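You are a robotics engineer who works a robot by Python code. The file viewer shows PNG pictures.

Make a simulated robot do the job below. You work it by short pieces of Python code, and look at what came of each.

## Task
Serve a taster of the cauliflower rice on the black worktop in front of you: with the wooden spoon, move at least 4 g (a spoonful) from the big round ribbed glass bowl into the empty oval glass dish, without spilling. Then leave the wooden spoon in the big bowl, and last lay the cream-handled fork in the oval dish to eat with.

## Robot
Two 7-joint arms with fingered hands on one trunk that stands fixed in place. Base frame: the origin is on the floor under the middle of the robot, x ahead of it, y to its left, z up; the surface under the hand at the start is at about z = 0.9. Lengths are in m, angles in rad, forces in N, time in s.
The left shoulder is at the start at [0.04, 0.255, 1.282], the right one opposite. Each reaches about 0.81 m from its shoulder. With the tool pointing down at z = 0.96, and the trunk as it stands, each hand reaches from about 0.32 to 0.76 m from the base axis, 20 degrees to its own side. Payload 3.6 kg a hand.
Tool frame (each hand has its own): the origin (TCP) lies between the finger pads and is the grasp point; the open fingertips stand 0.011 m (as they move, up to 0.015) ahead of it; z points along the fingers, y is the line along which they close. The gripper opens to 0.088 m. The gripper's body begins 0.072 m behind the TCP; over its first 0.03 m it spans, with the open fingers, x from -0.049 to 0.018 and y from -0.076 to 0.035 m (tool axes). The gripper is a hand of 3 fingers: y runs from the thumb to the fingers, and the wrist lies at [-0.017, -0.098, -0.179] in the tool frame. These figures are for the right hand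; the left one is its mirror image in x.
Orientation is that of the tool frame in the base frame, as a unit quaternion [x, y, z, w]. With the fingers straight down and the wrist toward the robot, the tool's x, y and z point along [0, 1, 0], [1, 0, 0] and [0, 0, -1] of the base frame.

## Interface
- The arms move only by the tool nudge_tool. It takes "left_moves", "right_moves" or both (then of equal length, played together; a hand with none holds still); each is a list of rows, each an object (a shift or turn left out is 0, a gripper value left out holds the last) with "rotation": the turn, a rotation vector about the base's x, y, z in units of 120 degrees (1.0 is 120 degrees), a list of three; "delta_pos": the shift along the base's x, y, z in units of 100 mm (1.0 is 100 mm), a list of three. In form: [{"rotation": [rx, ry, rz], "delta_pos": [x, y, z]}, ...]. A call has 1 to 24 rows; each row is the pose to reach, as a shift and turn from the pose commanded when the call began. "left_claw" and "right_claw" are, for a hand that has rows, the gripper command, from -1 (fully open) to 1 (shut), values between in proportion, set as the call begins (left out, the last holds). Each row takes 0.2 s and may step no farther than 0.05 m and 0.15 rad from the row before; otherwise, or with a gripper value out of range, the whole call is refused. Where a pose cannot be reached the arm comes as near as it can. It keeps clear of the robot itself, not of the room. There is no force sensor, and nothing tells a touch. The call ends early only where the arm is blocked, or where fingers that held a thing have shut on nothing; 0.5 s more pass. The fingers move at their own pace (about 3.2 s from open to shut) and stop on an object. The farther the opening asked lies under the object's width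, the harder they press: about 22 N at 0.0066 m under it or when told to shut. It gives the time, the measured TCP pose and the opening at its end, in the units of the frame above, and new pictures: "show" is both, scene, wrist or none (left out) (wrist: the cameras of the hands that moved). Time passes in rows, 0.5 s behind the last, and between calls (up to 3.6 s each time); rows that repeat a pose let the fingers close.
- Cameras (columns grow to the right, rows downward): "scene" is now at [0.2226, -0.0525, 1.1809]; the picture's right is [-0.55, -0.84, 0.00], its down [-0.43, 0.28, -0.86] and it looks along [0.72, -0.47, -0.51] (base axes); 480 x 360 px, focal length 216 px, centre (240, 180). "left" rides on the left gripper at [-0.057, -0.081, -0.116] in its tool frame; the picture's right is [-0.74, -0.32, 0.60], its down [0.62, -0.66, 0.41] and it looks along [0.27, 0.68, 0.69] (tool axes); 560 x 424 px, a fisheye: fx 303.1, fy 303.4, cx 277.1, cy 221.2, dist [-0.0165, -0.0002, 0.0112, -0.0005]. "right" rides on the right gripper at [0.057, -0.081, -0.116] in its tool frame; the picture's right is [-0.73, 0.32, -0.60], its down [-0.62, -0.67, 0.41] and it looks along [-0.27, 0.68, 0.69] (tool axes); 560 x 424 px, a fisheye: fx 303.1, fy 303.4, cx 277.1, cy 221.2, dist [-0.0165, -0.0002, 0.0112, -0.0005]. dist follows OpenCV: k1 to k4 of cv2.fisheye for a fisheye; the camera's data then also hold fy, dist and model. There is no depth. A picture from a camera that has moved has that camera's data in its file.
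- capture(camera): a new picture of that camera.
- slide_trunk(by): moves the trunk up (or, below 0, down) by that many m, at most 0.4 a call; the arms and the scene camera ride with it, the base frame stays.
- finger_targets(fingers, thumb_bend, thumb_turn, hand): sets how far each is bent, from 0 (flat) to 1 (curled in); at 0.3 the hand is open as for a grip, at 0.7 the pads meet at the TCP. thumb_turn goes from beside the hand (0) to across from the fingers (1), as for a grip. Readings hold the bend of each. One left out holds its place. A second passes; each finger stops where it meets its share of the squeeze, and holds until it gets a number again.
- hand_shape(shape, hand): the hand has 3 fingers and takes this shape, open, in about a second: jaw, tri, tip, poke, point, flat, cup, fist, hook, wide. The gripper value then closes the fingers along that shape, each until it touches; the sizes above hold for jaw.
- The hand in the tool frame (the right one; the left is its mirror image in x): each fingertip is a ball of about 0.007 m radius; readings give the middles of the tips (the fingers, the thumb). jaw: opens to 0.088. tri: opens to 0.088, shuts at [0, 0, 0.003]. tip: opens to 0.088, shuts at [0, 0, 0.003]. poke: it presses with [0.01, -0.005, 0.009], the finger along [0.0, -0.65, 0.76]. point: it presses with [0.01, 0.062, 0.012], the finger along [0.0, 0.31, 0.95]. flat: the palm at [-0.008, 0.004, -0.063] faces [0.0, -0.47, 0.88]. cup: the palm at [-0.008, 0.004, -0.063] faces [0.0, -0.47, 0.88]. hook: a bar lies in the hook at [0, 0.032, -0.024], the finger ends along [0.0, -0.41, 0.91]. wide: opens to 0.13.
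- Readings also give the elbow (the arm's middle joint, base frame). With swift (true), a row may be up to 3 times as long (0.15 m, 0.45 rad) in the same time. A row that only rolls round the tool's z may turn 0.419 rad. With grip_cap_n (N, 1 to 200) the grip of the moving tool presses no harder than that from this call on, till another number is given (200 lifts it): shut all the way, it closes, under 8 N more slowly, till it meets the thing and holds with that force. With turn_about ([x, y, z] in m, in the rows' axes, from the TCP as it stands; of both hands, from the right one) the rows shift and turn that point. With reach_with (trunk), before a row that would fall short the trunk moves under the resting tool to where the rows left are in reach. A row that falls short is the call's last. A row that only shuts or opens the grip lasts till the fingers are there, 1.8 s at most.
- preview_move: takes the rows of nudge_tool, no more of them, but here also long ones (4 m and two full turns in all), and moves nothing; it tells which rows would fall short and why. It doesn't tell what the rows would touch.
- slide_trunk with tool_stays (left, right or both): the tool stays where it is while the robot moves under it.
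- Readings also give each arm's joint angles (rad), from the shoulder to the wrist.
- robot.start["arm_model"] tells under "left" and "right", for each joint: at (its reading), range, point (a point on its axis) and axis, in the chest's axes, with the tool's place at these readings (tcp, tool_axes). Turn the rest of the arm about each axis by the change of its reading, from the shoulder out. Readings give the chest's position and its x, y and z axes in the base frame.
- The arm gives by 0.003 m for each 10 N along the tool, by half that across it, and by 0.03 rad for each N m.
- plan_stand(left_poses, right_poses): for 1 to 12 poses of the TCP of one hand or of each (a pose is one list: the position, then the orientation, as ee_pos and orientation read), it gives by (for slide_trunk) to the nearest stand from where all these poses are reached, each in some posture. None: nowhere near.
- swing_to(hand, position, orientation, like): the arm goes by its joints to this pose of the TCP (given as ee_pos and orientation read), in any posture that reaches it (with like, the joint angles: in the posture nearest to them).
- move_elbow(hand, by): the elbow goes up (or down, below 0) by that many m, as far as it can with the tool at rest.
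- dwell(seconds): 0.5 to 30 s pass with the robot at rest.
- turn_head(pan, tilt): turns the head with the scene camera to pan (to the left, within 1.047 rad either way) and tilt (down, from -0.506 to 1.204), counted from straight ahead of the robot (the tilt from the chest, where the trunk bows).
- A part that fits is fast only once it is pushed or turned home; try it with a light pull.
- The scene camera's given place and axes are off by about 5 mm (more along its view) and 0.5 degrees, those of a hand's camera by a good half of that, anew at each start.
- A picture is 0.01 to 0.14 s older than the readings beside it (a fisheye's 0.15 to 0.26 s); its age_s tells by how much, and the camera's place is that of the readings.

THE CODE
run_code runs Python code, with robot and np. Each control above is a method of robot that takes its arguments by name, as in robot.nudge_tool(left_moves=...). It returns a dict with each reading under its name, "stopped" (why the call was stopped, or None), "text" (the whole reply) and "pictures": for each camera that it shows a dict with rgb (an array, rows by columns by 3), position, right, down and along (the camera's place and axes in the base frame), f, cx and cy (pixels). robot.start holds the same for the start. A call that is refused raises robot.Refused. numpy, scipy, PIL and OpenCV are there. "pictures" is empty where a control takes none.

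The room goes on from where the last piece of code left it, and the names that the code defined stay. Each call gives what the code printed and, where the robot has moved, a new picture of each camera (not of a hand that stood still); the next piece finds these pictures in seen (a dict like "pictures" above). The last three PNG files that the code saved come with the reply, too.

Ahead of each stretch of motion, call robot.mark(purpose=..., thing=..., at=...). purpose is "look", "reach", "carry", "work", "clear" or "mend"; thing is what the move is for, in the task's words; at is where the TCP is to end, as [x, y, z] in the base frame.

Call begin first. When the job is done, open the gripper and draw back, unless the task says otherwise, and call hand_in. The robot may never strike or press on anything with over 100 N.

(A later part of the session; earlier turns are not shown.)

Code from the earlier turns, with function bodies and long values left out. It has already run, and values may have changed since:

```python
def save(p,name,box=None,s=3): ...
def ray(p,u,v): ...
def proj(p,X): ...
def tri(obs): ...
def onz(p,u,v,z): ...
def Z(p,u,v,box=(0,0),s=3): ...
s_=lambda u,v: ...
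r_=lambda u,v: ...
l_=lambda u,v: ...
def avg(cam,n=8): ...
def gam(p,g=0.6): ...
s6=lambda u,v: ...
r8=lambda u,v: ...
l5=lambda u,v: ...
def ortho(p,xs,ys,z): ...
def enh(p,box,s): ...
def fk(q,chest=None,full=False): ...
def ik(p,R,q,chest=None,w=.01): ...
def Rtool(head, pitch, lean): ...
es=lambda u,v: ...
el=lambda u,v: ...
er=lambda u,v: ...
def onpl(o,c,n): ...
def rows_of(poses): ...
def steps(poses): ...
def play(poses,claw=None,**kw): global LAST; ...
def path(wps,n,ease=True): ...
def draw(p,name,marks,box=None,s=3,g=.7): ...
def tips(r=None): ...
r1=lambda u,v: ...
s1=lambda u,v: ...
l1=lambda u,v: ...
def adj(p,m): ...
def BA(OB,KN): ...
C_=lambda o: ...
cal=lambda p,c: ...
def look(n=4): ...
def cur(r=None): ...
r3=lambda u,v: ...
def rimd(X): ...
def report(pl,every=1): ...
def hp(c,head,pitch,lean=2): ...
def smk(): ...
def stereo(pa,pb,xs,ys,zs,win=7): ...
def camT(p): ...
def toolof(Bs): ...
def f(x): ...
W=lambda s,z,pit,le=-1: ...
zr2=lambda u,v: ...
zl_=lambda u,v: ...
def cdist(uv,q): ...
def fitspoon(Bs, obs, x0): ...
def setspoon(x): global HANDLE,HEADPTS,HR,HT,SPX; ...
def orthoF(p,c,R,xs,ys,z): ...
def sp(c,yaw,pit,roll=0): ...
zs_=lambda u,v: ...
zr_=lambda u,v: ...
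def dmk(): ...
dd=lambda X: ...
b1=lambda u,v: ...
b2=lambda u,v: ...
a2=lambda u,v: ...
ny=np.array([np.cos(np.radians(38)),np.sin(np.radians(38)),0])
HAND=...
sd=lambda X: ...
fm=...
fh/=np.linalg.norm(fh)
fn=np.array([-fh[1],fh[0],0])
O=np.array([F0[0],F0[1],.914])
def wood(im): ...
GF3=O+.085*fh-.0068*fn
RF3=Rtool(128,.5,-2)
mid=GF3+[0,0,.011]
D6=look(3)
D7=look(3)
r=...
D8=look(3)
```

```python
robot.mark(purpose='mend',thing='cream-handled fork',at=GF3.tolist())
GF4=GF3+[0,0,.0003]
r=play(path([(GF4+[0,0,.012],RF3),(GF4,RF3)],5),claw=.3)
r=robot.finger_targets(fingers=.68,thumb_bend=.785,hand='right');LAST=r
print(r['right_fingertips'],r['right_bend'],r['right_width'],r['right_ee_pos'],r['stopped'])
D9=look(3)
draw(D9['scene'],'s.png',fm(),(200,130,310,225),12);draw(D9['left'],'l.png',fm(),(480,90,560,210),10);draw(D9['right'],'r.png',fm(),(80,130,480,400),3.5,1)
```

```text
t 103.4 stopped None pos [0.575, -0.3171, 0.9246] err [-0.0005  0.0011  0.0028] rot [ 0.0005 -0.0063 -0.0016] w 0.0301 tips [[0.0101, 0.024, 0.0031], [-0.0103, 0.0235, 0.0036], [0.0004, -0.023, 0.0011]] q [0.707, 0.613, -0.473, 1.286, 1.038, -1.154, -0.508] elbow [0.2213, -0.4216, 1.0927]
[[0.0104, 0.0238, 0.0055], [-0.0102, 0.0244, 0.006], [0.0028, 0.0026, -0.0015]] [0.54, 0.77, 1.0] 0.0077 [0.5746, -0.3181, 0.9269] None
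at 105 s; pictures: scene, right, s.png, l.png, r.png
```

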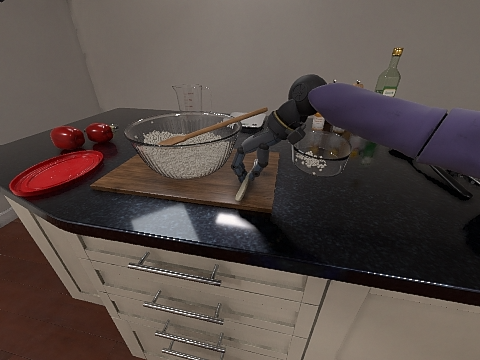

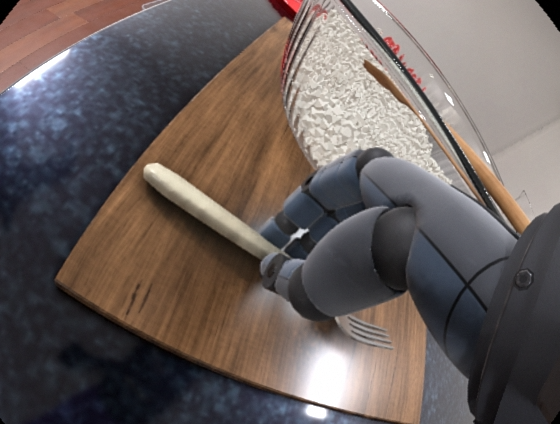

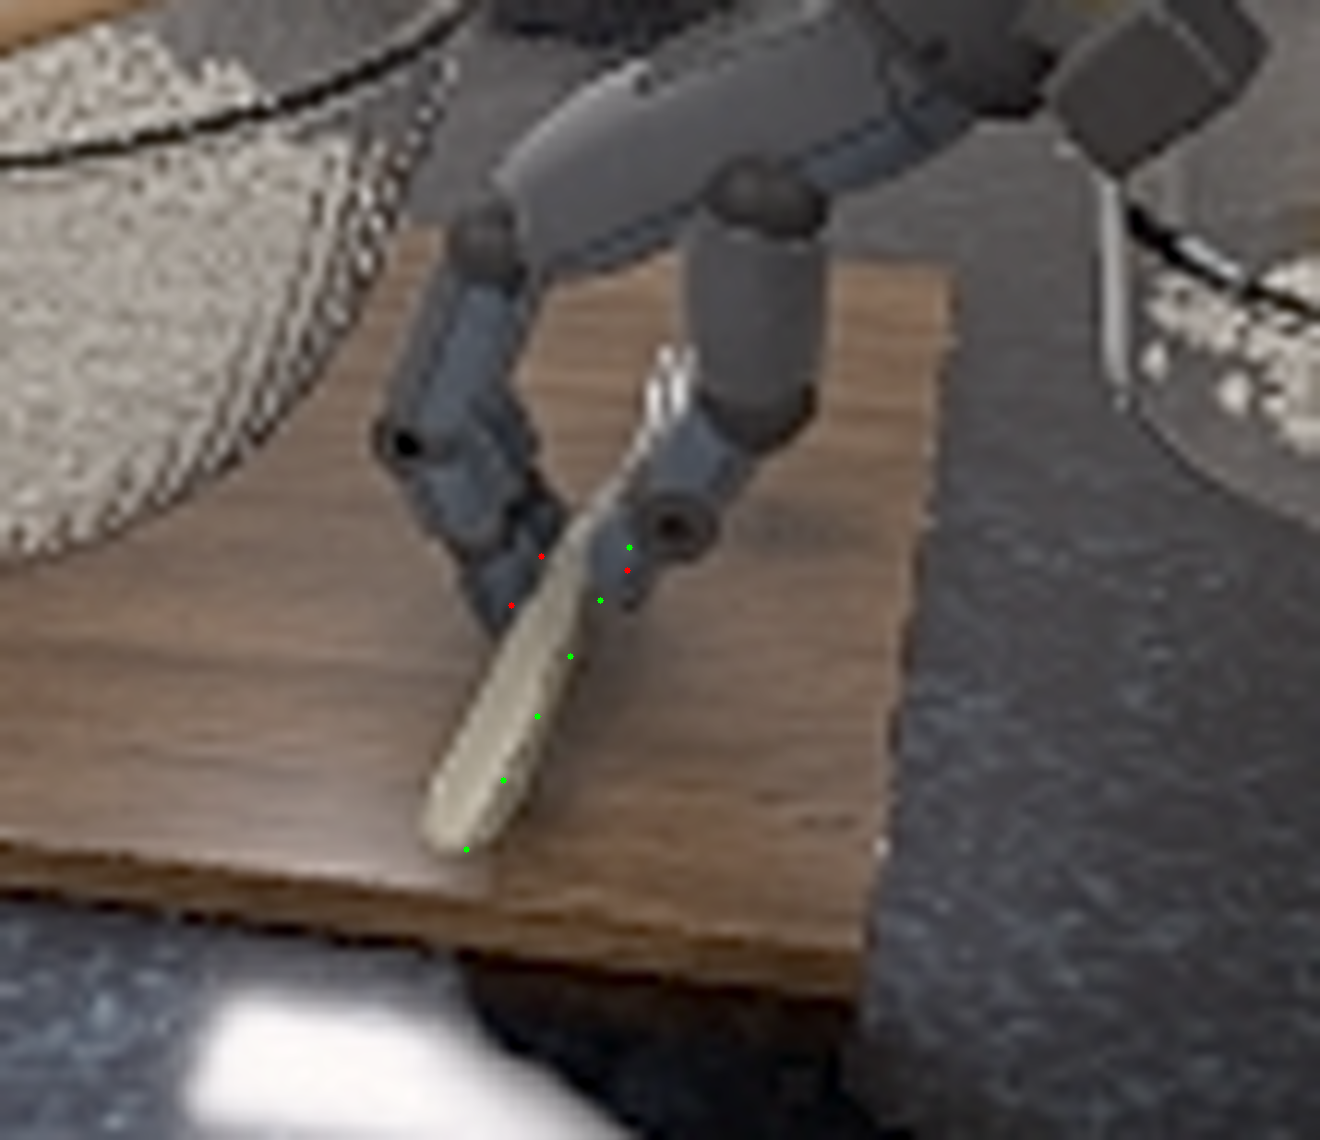

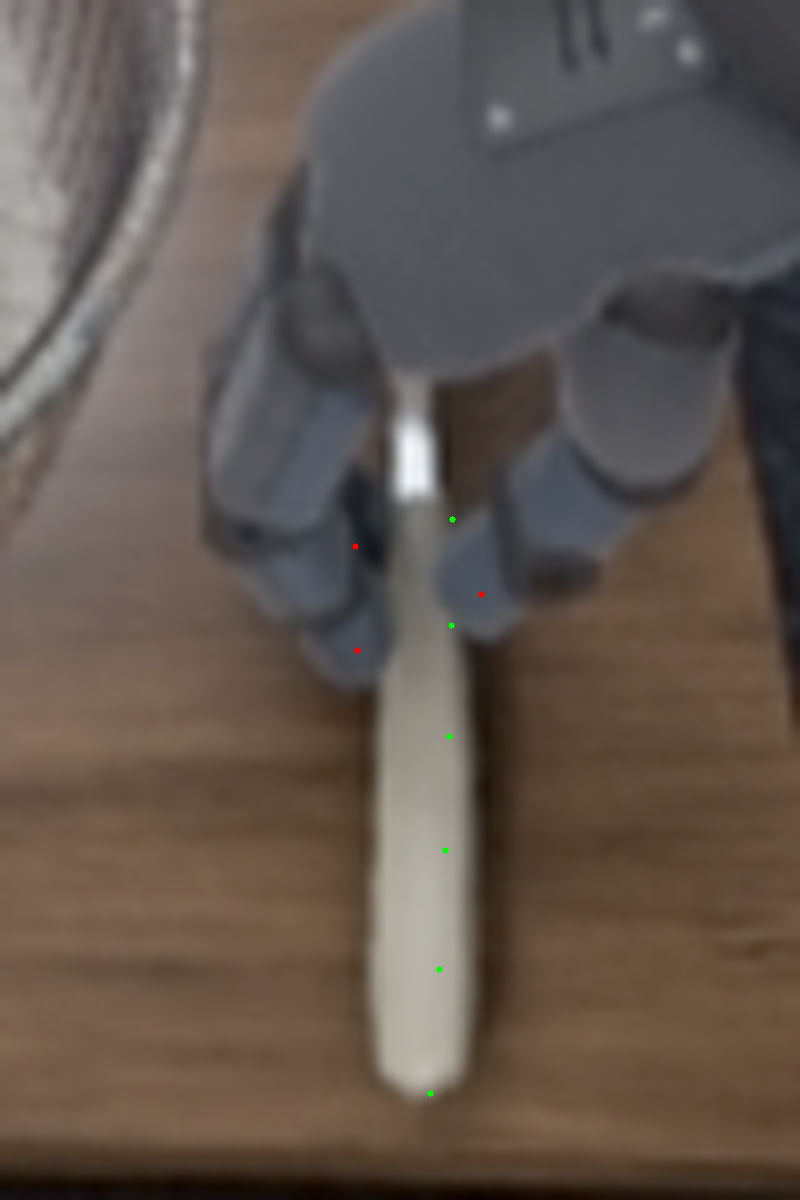

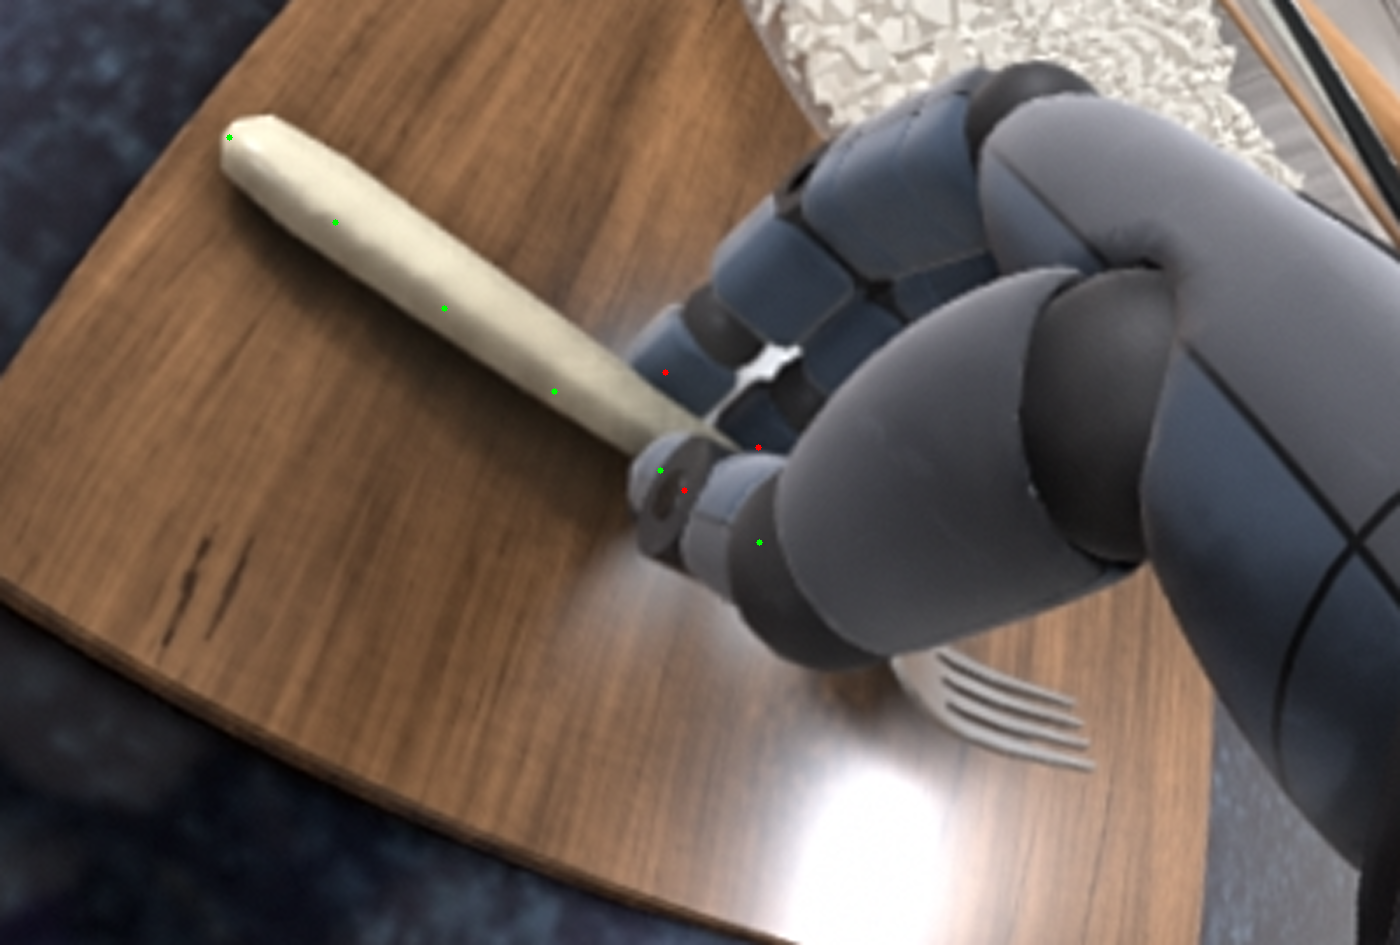

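```python
r=play([(GF4+[0,0,.002],RF3),(GF4+[0,0,.004],RF3),(GF4+[0,0,.0055],RF3)]);print(r['right_bend'])
D10=look(3)
draw(D10['scene'],'s.png',fm(),(200,130,310,225),12);draw(D10['left'],'l.png',fm(),(480,90,560,210),10);draw(D10['right'],'r.png',fm(),(80,130,480,400),3.5,1)
```

```text
t 109.1 stopped None pos [0.5739, -0.3183, 0.928] err [-0.0016 -0.0001  0.0007] rot [ 0.0023 -0.0072  0.0011] w 0.0076 tips [[0.0102, 0.0226, 0.0064], [-0.0098, 0.0233, 0.0063], [0.003, 0.0031, -0.0008]] q [0.712, 0.616, -0.471, 1.295, 1.038, -1.164, -0.501] elbow [0.2219, -0.4243, 1.0913]
[0.54, 0.76, 1.0]
at 109 s; pictures: scene, s.png, l.png, r.png
```

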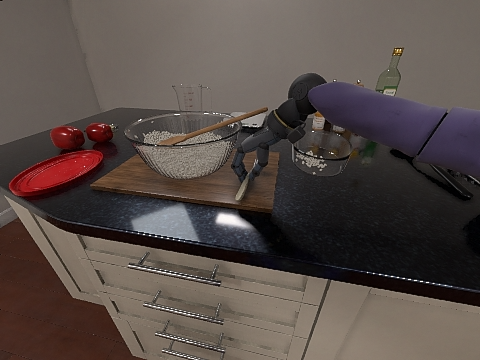

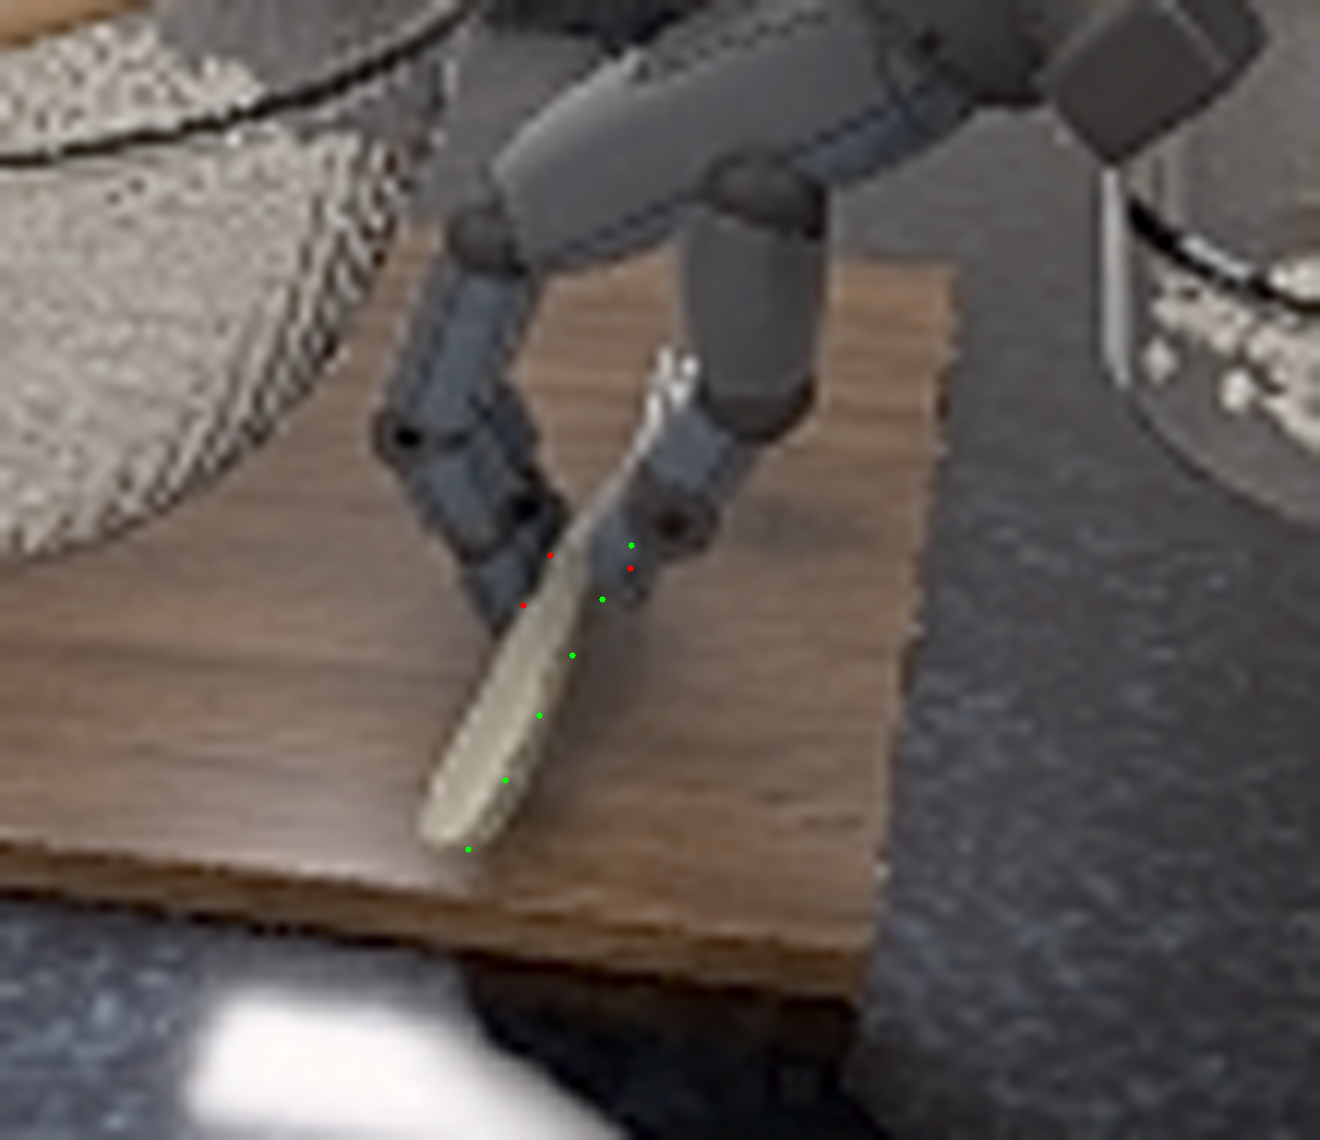

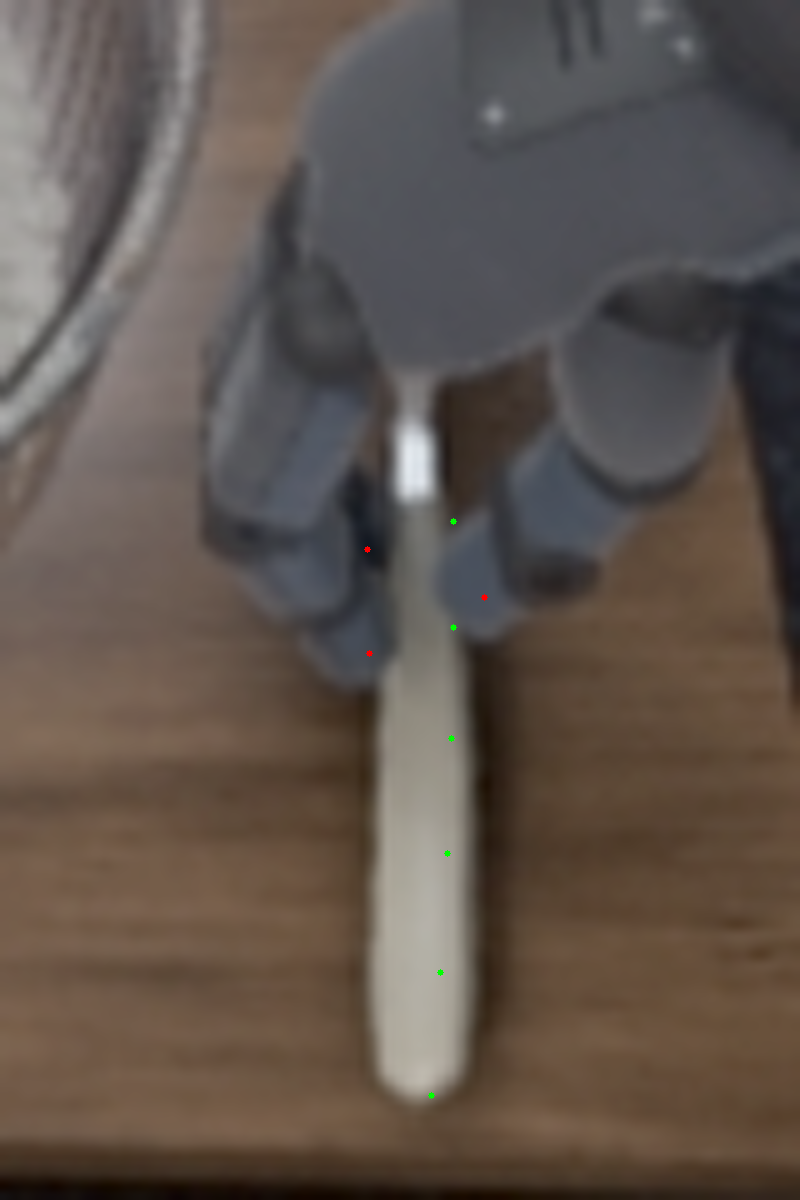

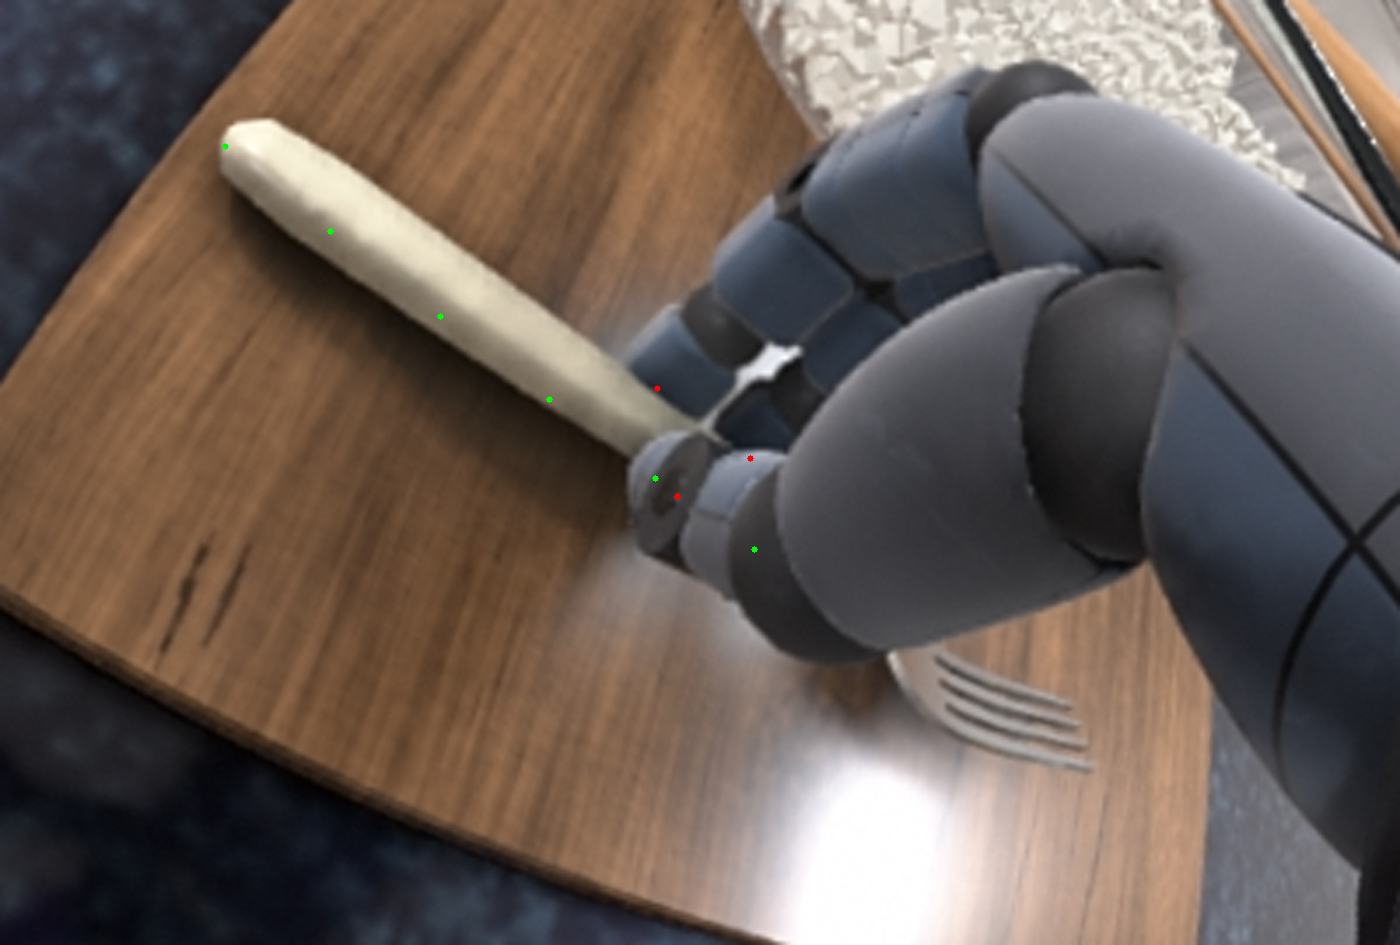

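```python
robot.mark(purpose='carry',thing='cream-handled fork',at=[.565,-.555,.935])
r=play([(GF4+[0,0,.008],RF3),(GF4-.001*ny+[0,0,.012],RF3),(GF4-.003*ny+[0,0,.018],RF3),(GF4-.006*ny+[0,0,.024],Rtool(128,.5,-1))]);print(r['right_bend'])
D11=look(3)
draw(D11['scene'],'s.png',fm(),(200,120,310,215),12);draw(D11['left'],'l.png',fm(),(480,80,560,210),10);draw(D11['right'],'r.png',fm(),(80,130,480,400),3.5,1)
```

```text
t 110.6 stopped None pos [0.5696, -0.3226, 0.9492] err [-0.0011 -0.0007  0.0034] rot [ 0.0042 -0.004   0.0009] w 0.0 tips [[0.01, 0.0175, 0.005], [-0.0108, 0.0173, 0.0047], [0.0042, 0.0113, -0.005]] q [0.705, 0.649, -0.449, 1.358, 1.061, -1.196, -0.476] elbow [0.2172, -0.4328, 1.0938]
[0.6, 0.78, 1.0]
at 111 s; pictures: scene, right, s.png, l.png, r.png
```

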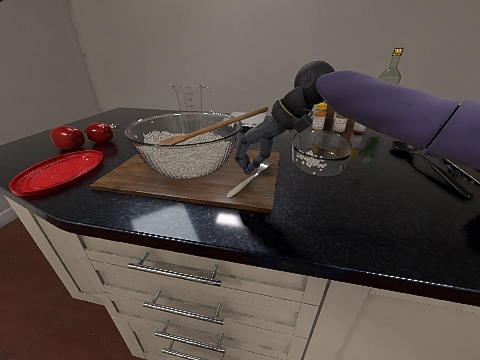

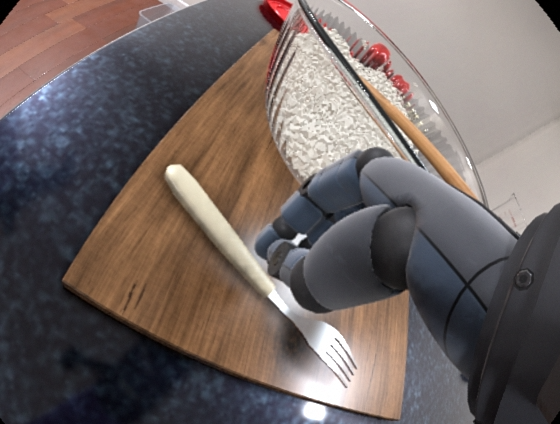

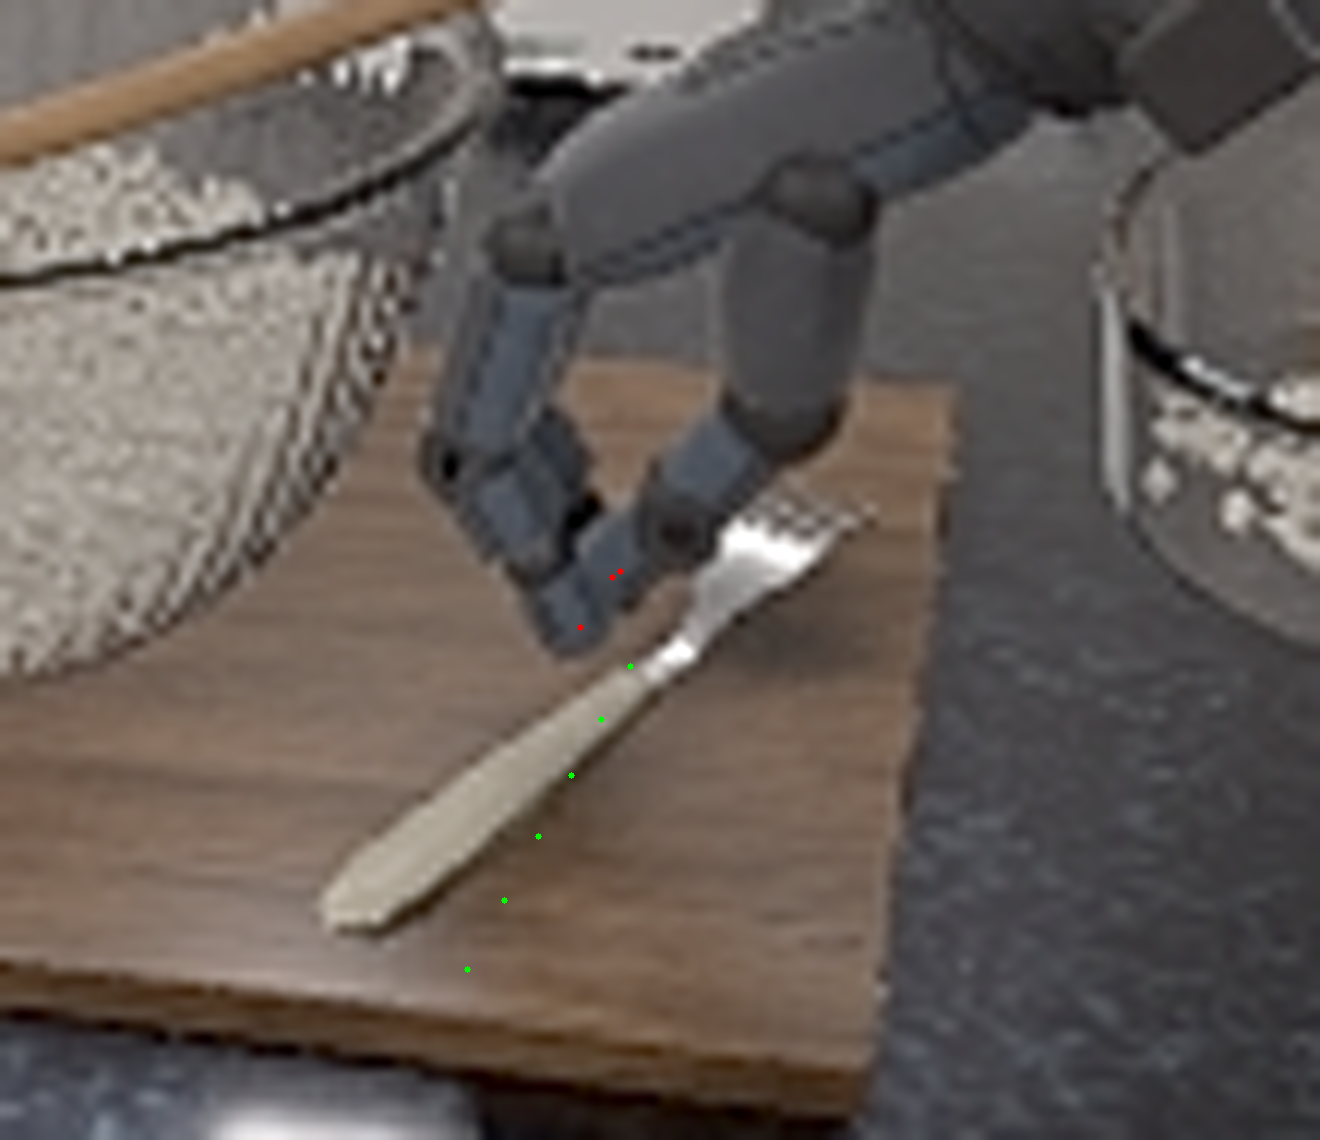

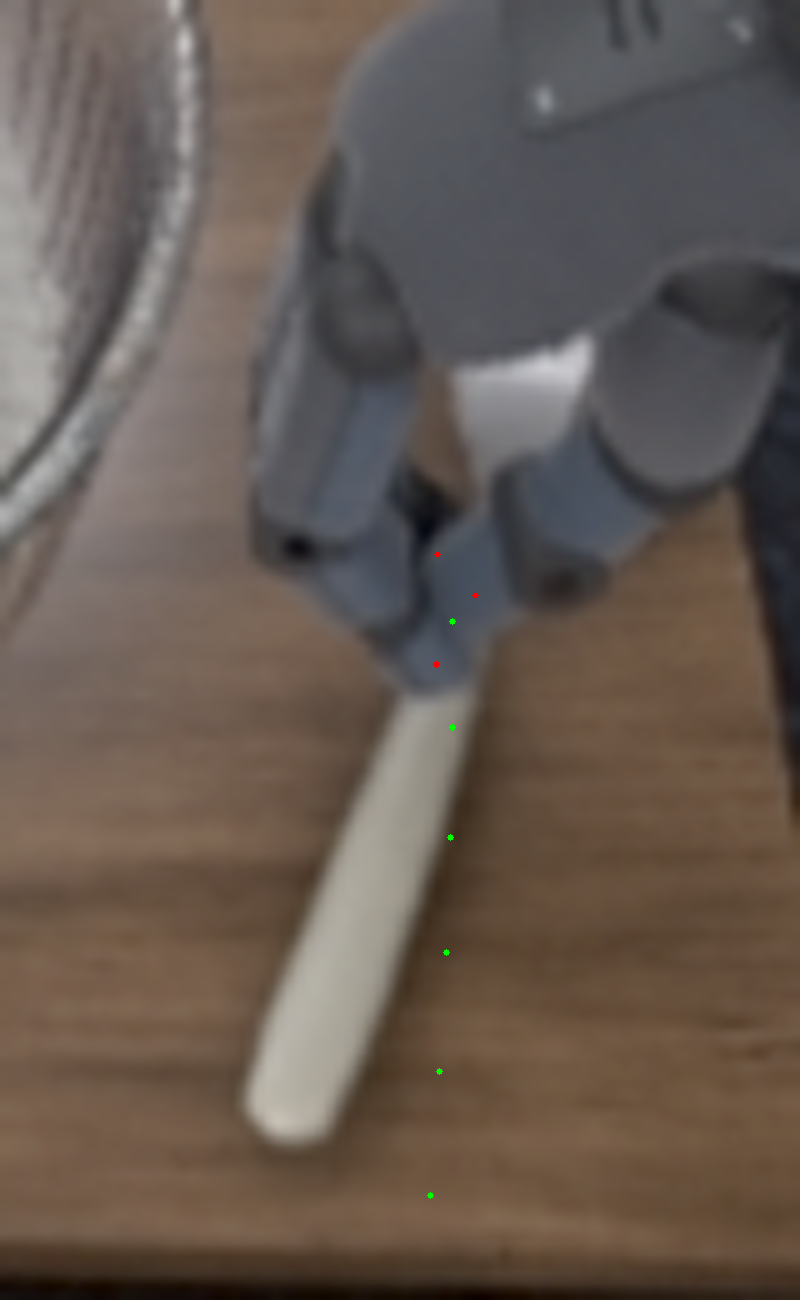

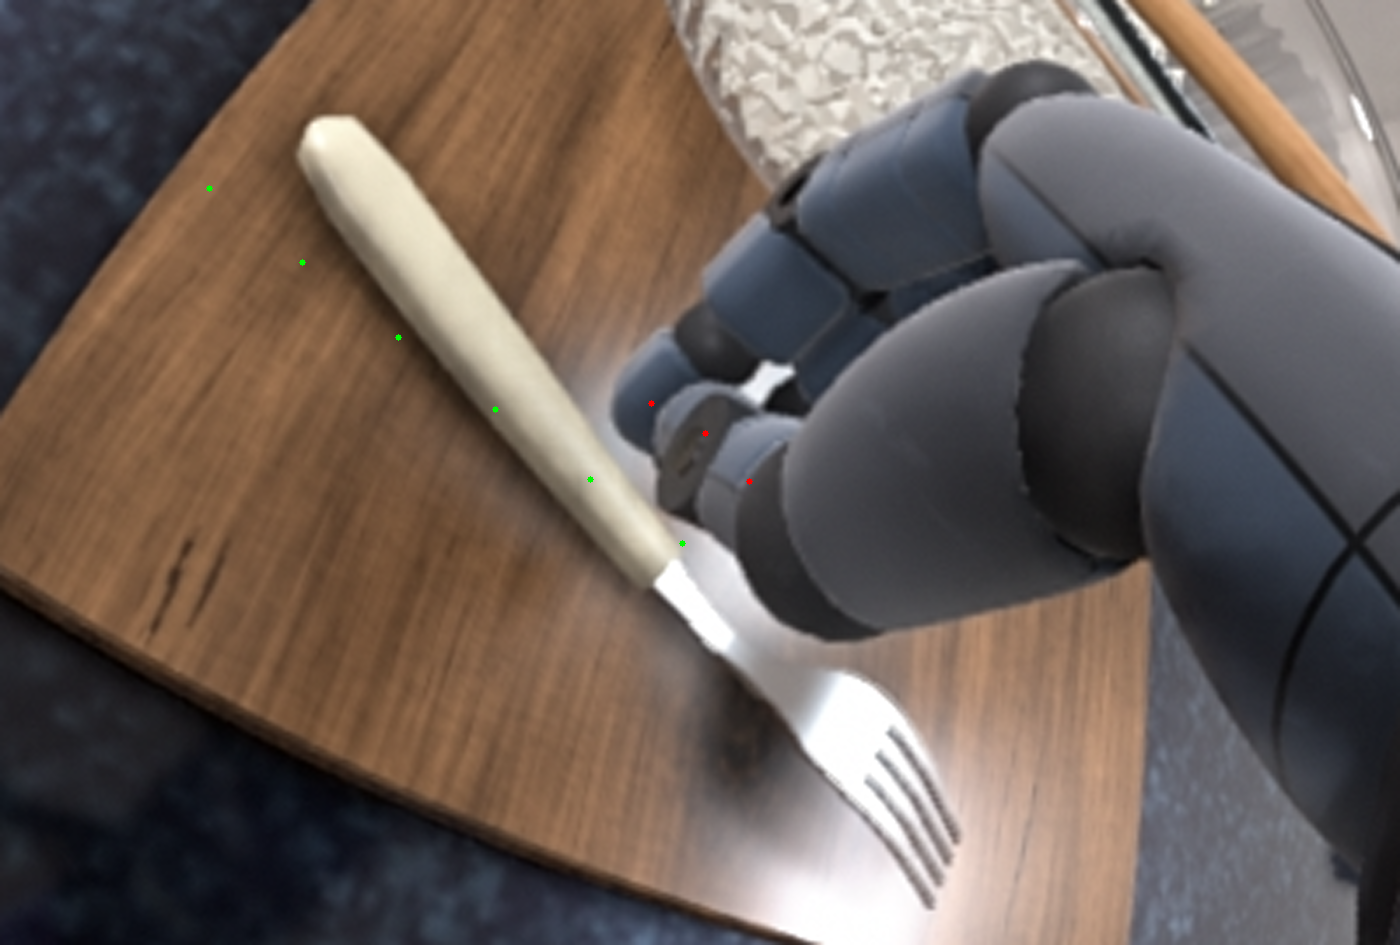

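```python
D11=look(6)
a_=lambda u,v:Z(D11['right'],u,v,(80,130),3.5);b_=lambda u,v:Z(D11['scene'],u,v,(200,120),12);c_=lambda u,v:Z(D11['left'],u,v,(480,80),10)
print(tri([a_(320,128),b_(345,918),c_(285,1138)]));print(tri([a_(664,572),b_(650,675)]));print(tri([a_(946,875),b_(825,502)]));print(tri([a_(855,735),b_(765,552)]))
for o in[a_(320,128),b_(345,918),c_(285,1138),a_(661,573),b_(648,678),a_(946,875)]:print(onz(*o,.918))
print('edge',[onz(*a_(*q),.914)@[1,-1,0] for q in[(0,415),(150,195),(308,0)]])
draw(D11['right'],'r.png',[],(80,130,480,424),3.5,1)
```

```text
(array([ 0.5515, -0.2369,  0.9176]), [array([-0.2, -0.4]), array([0.1, 0.2]), array([-0.1, -0.3])])
(array([ 0.5862, -0.3285,  0.9211]), [array([ 0.8, -0.9]), array([0.2, 0.2])])
(array([ 0.6264, -0.4097,  0.9201]), [array([ 2.6, -3.5]), array([0.9, 0.7])])
(array([ 0.6029, -0.3694,  0.9309]), [array([-0.4,  0.3]), array([-0.1, -0.1])])
[ 0.5513 -0.2374  0.918 ]
[ 0.5517 -0.2367  0.918 ]
[ 0.5509 -0.2365  0.918 ]
[ 0.5871 -0.3288  0.918 ]
[ 0.5909 -0.3309  0.918 ]
[ 0.6247 -0.4115  0.918 ]
edge [np.float64(0.7649387774503997), np.float64(0.7643975913416332), np.float64(0.7640496787832507)]
at 111 s; pictures: r.png
```

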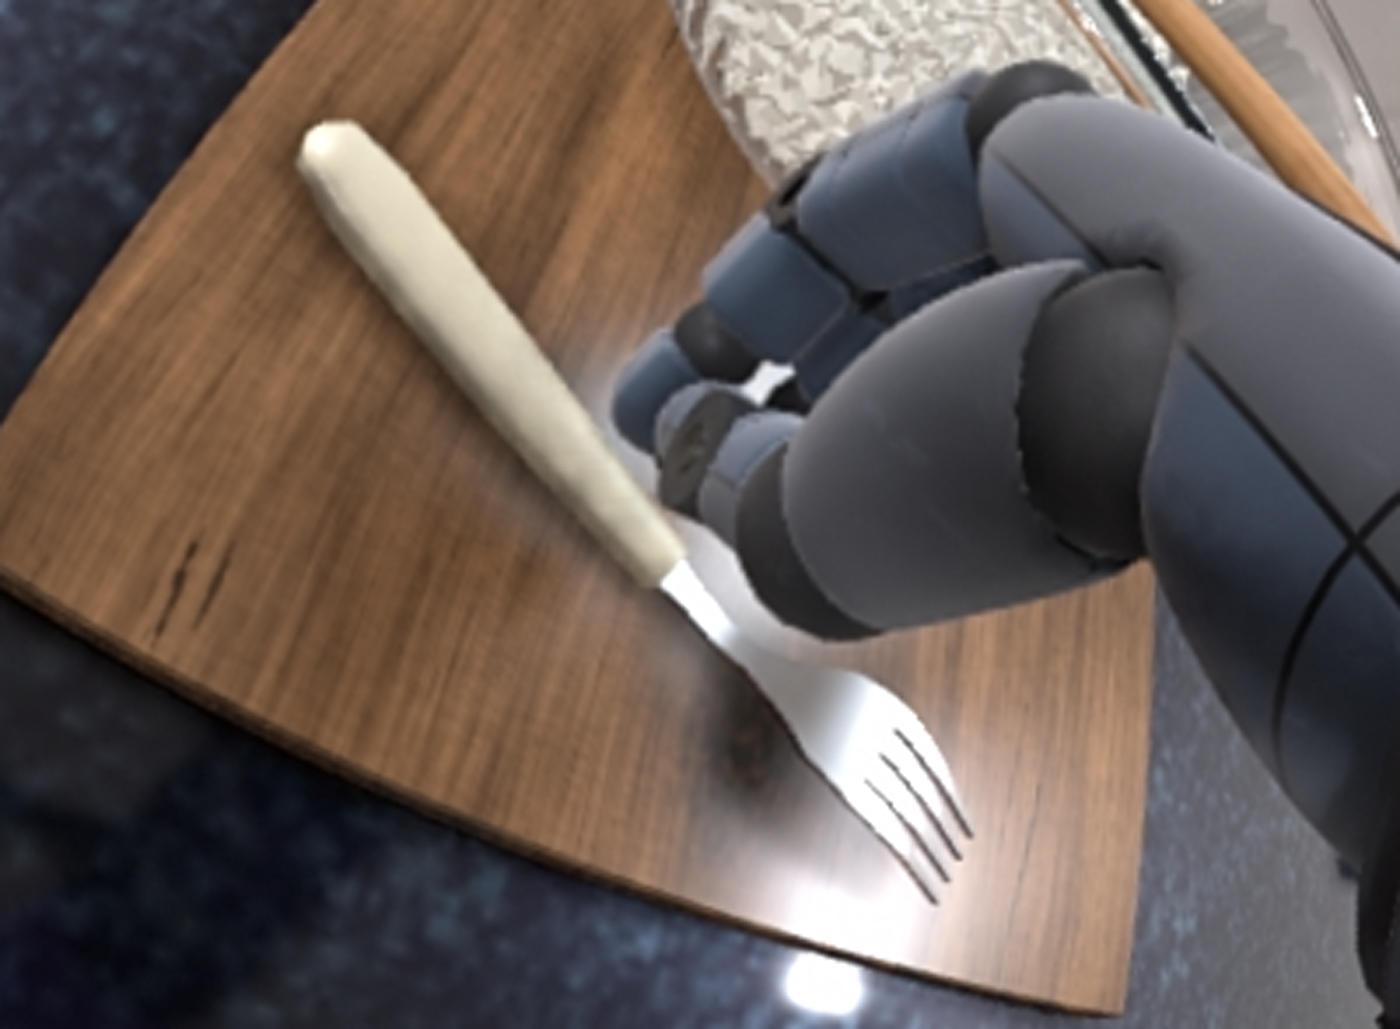

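```python
F0=np.array([.5513,-.2372,.918]);dv=lambda a:np.array([np.cos(np.radians(a)),np.sin(np.radians(a)),0]);fd=-dv(112.3)
PP=F0+.084*fd+.0015*dv(22.3);PP[2]=.923;RP=Rtool(112.3,0,-3)
print(PP,rimd(PP+HAND@RP.T),rimd(PP+[0,0,.014]+HAND@RP.T),sd(PP+[0,0,.014]+HAND@RP.T))
pl=path([(PP+[0,0,.014],RP),(PP,RP)],7);print(min(rimd(p+HAND@R.T) for p,R in pl),steps(pl))
if min(rimd(p+HAND@R.T) for p,R in pl)>.004:
    robot.mark(purpose='mend',thing='cream-handled fork',at=PP.tolist())
    r=play(pl,claw=.93)
    D12=look(3)
    draw(D12['scene'],'s.png',fm(),(200,120,310,215),12);draw(D12['left'],'l.png',fm(),(460,80,560,210),10);draw(D12['right'],'r.png',fm(),(80,130,480,400),3.5,1)
```

```text
[ 0.5846 -0.3143  0.923 ] 0.010445926910785462 0.0055776422601220566 0.0431251349344149
0.005481199568881538 (np.float64(0.008700679815010437), 0.0626234276538301)
t 113.2 stopped None pos [0.5848, -0.3147, 0.9259] err [ 0.0002 -0.0004  0.0029] rot [-0.0006 -0.0035 -0.0049] w 0.004 tips [[0.0103, 0.0087, 0.0026], [-0.01, 0.009, 0.0031], [0.0008, -0.0094, 0.0022]] q [0.695, 0.585, -0.476, 1.344, 0.822, -1.15, -0.143] elbow [0.2213, -0.4146, 1.0834]
at 113 s; pictures: scene, right, s.png, l.png, r.png
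```

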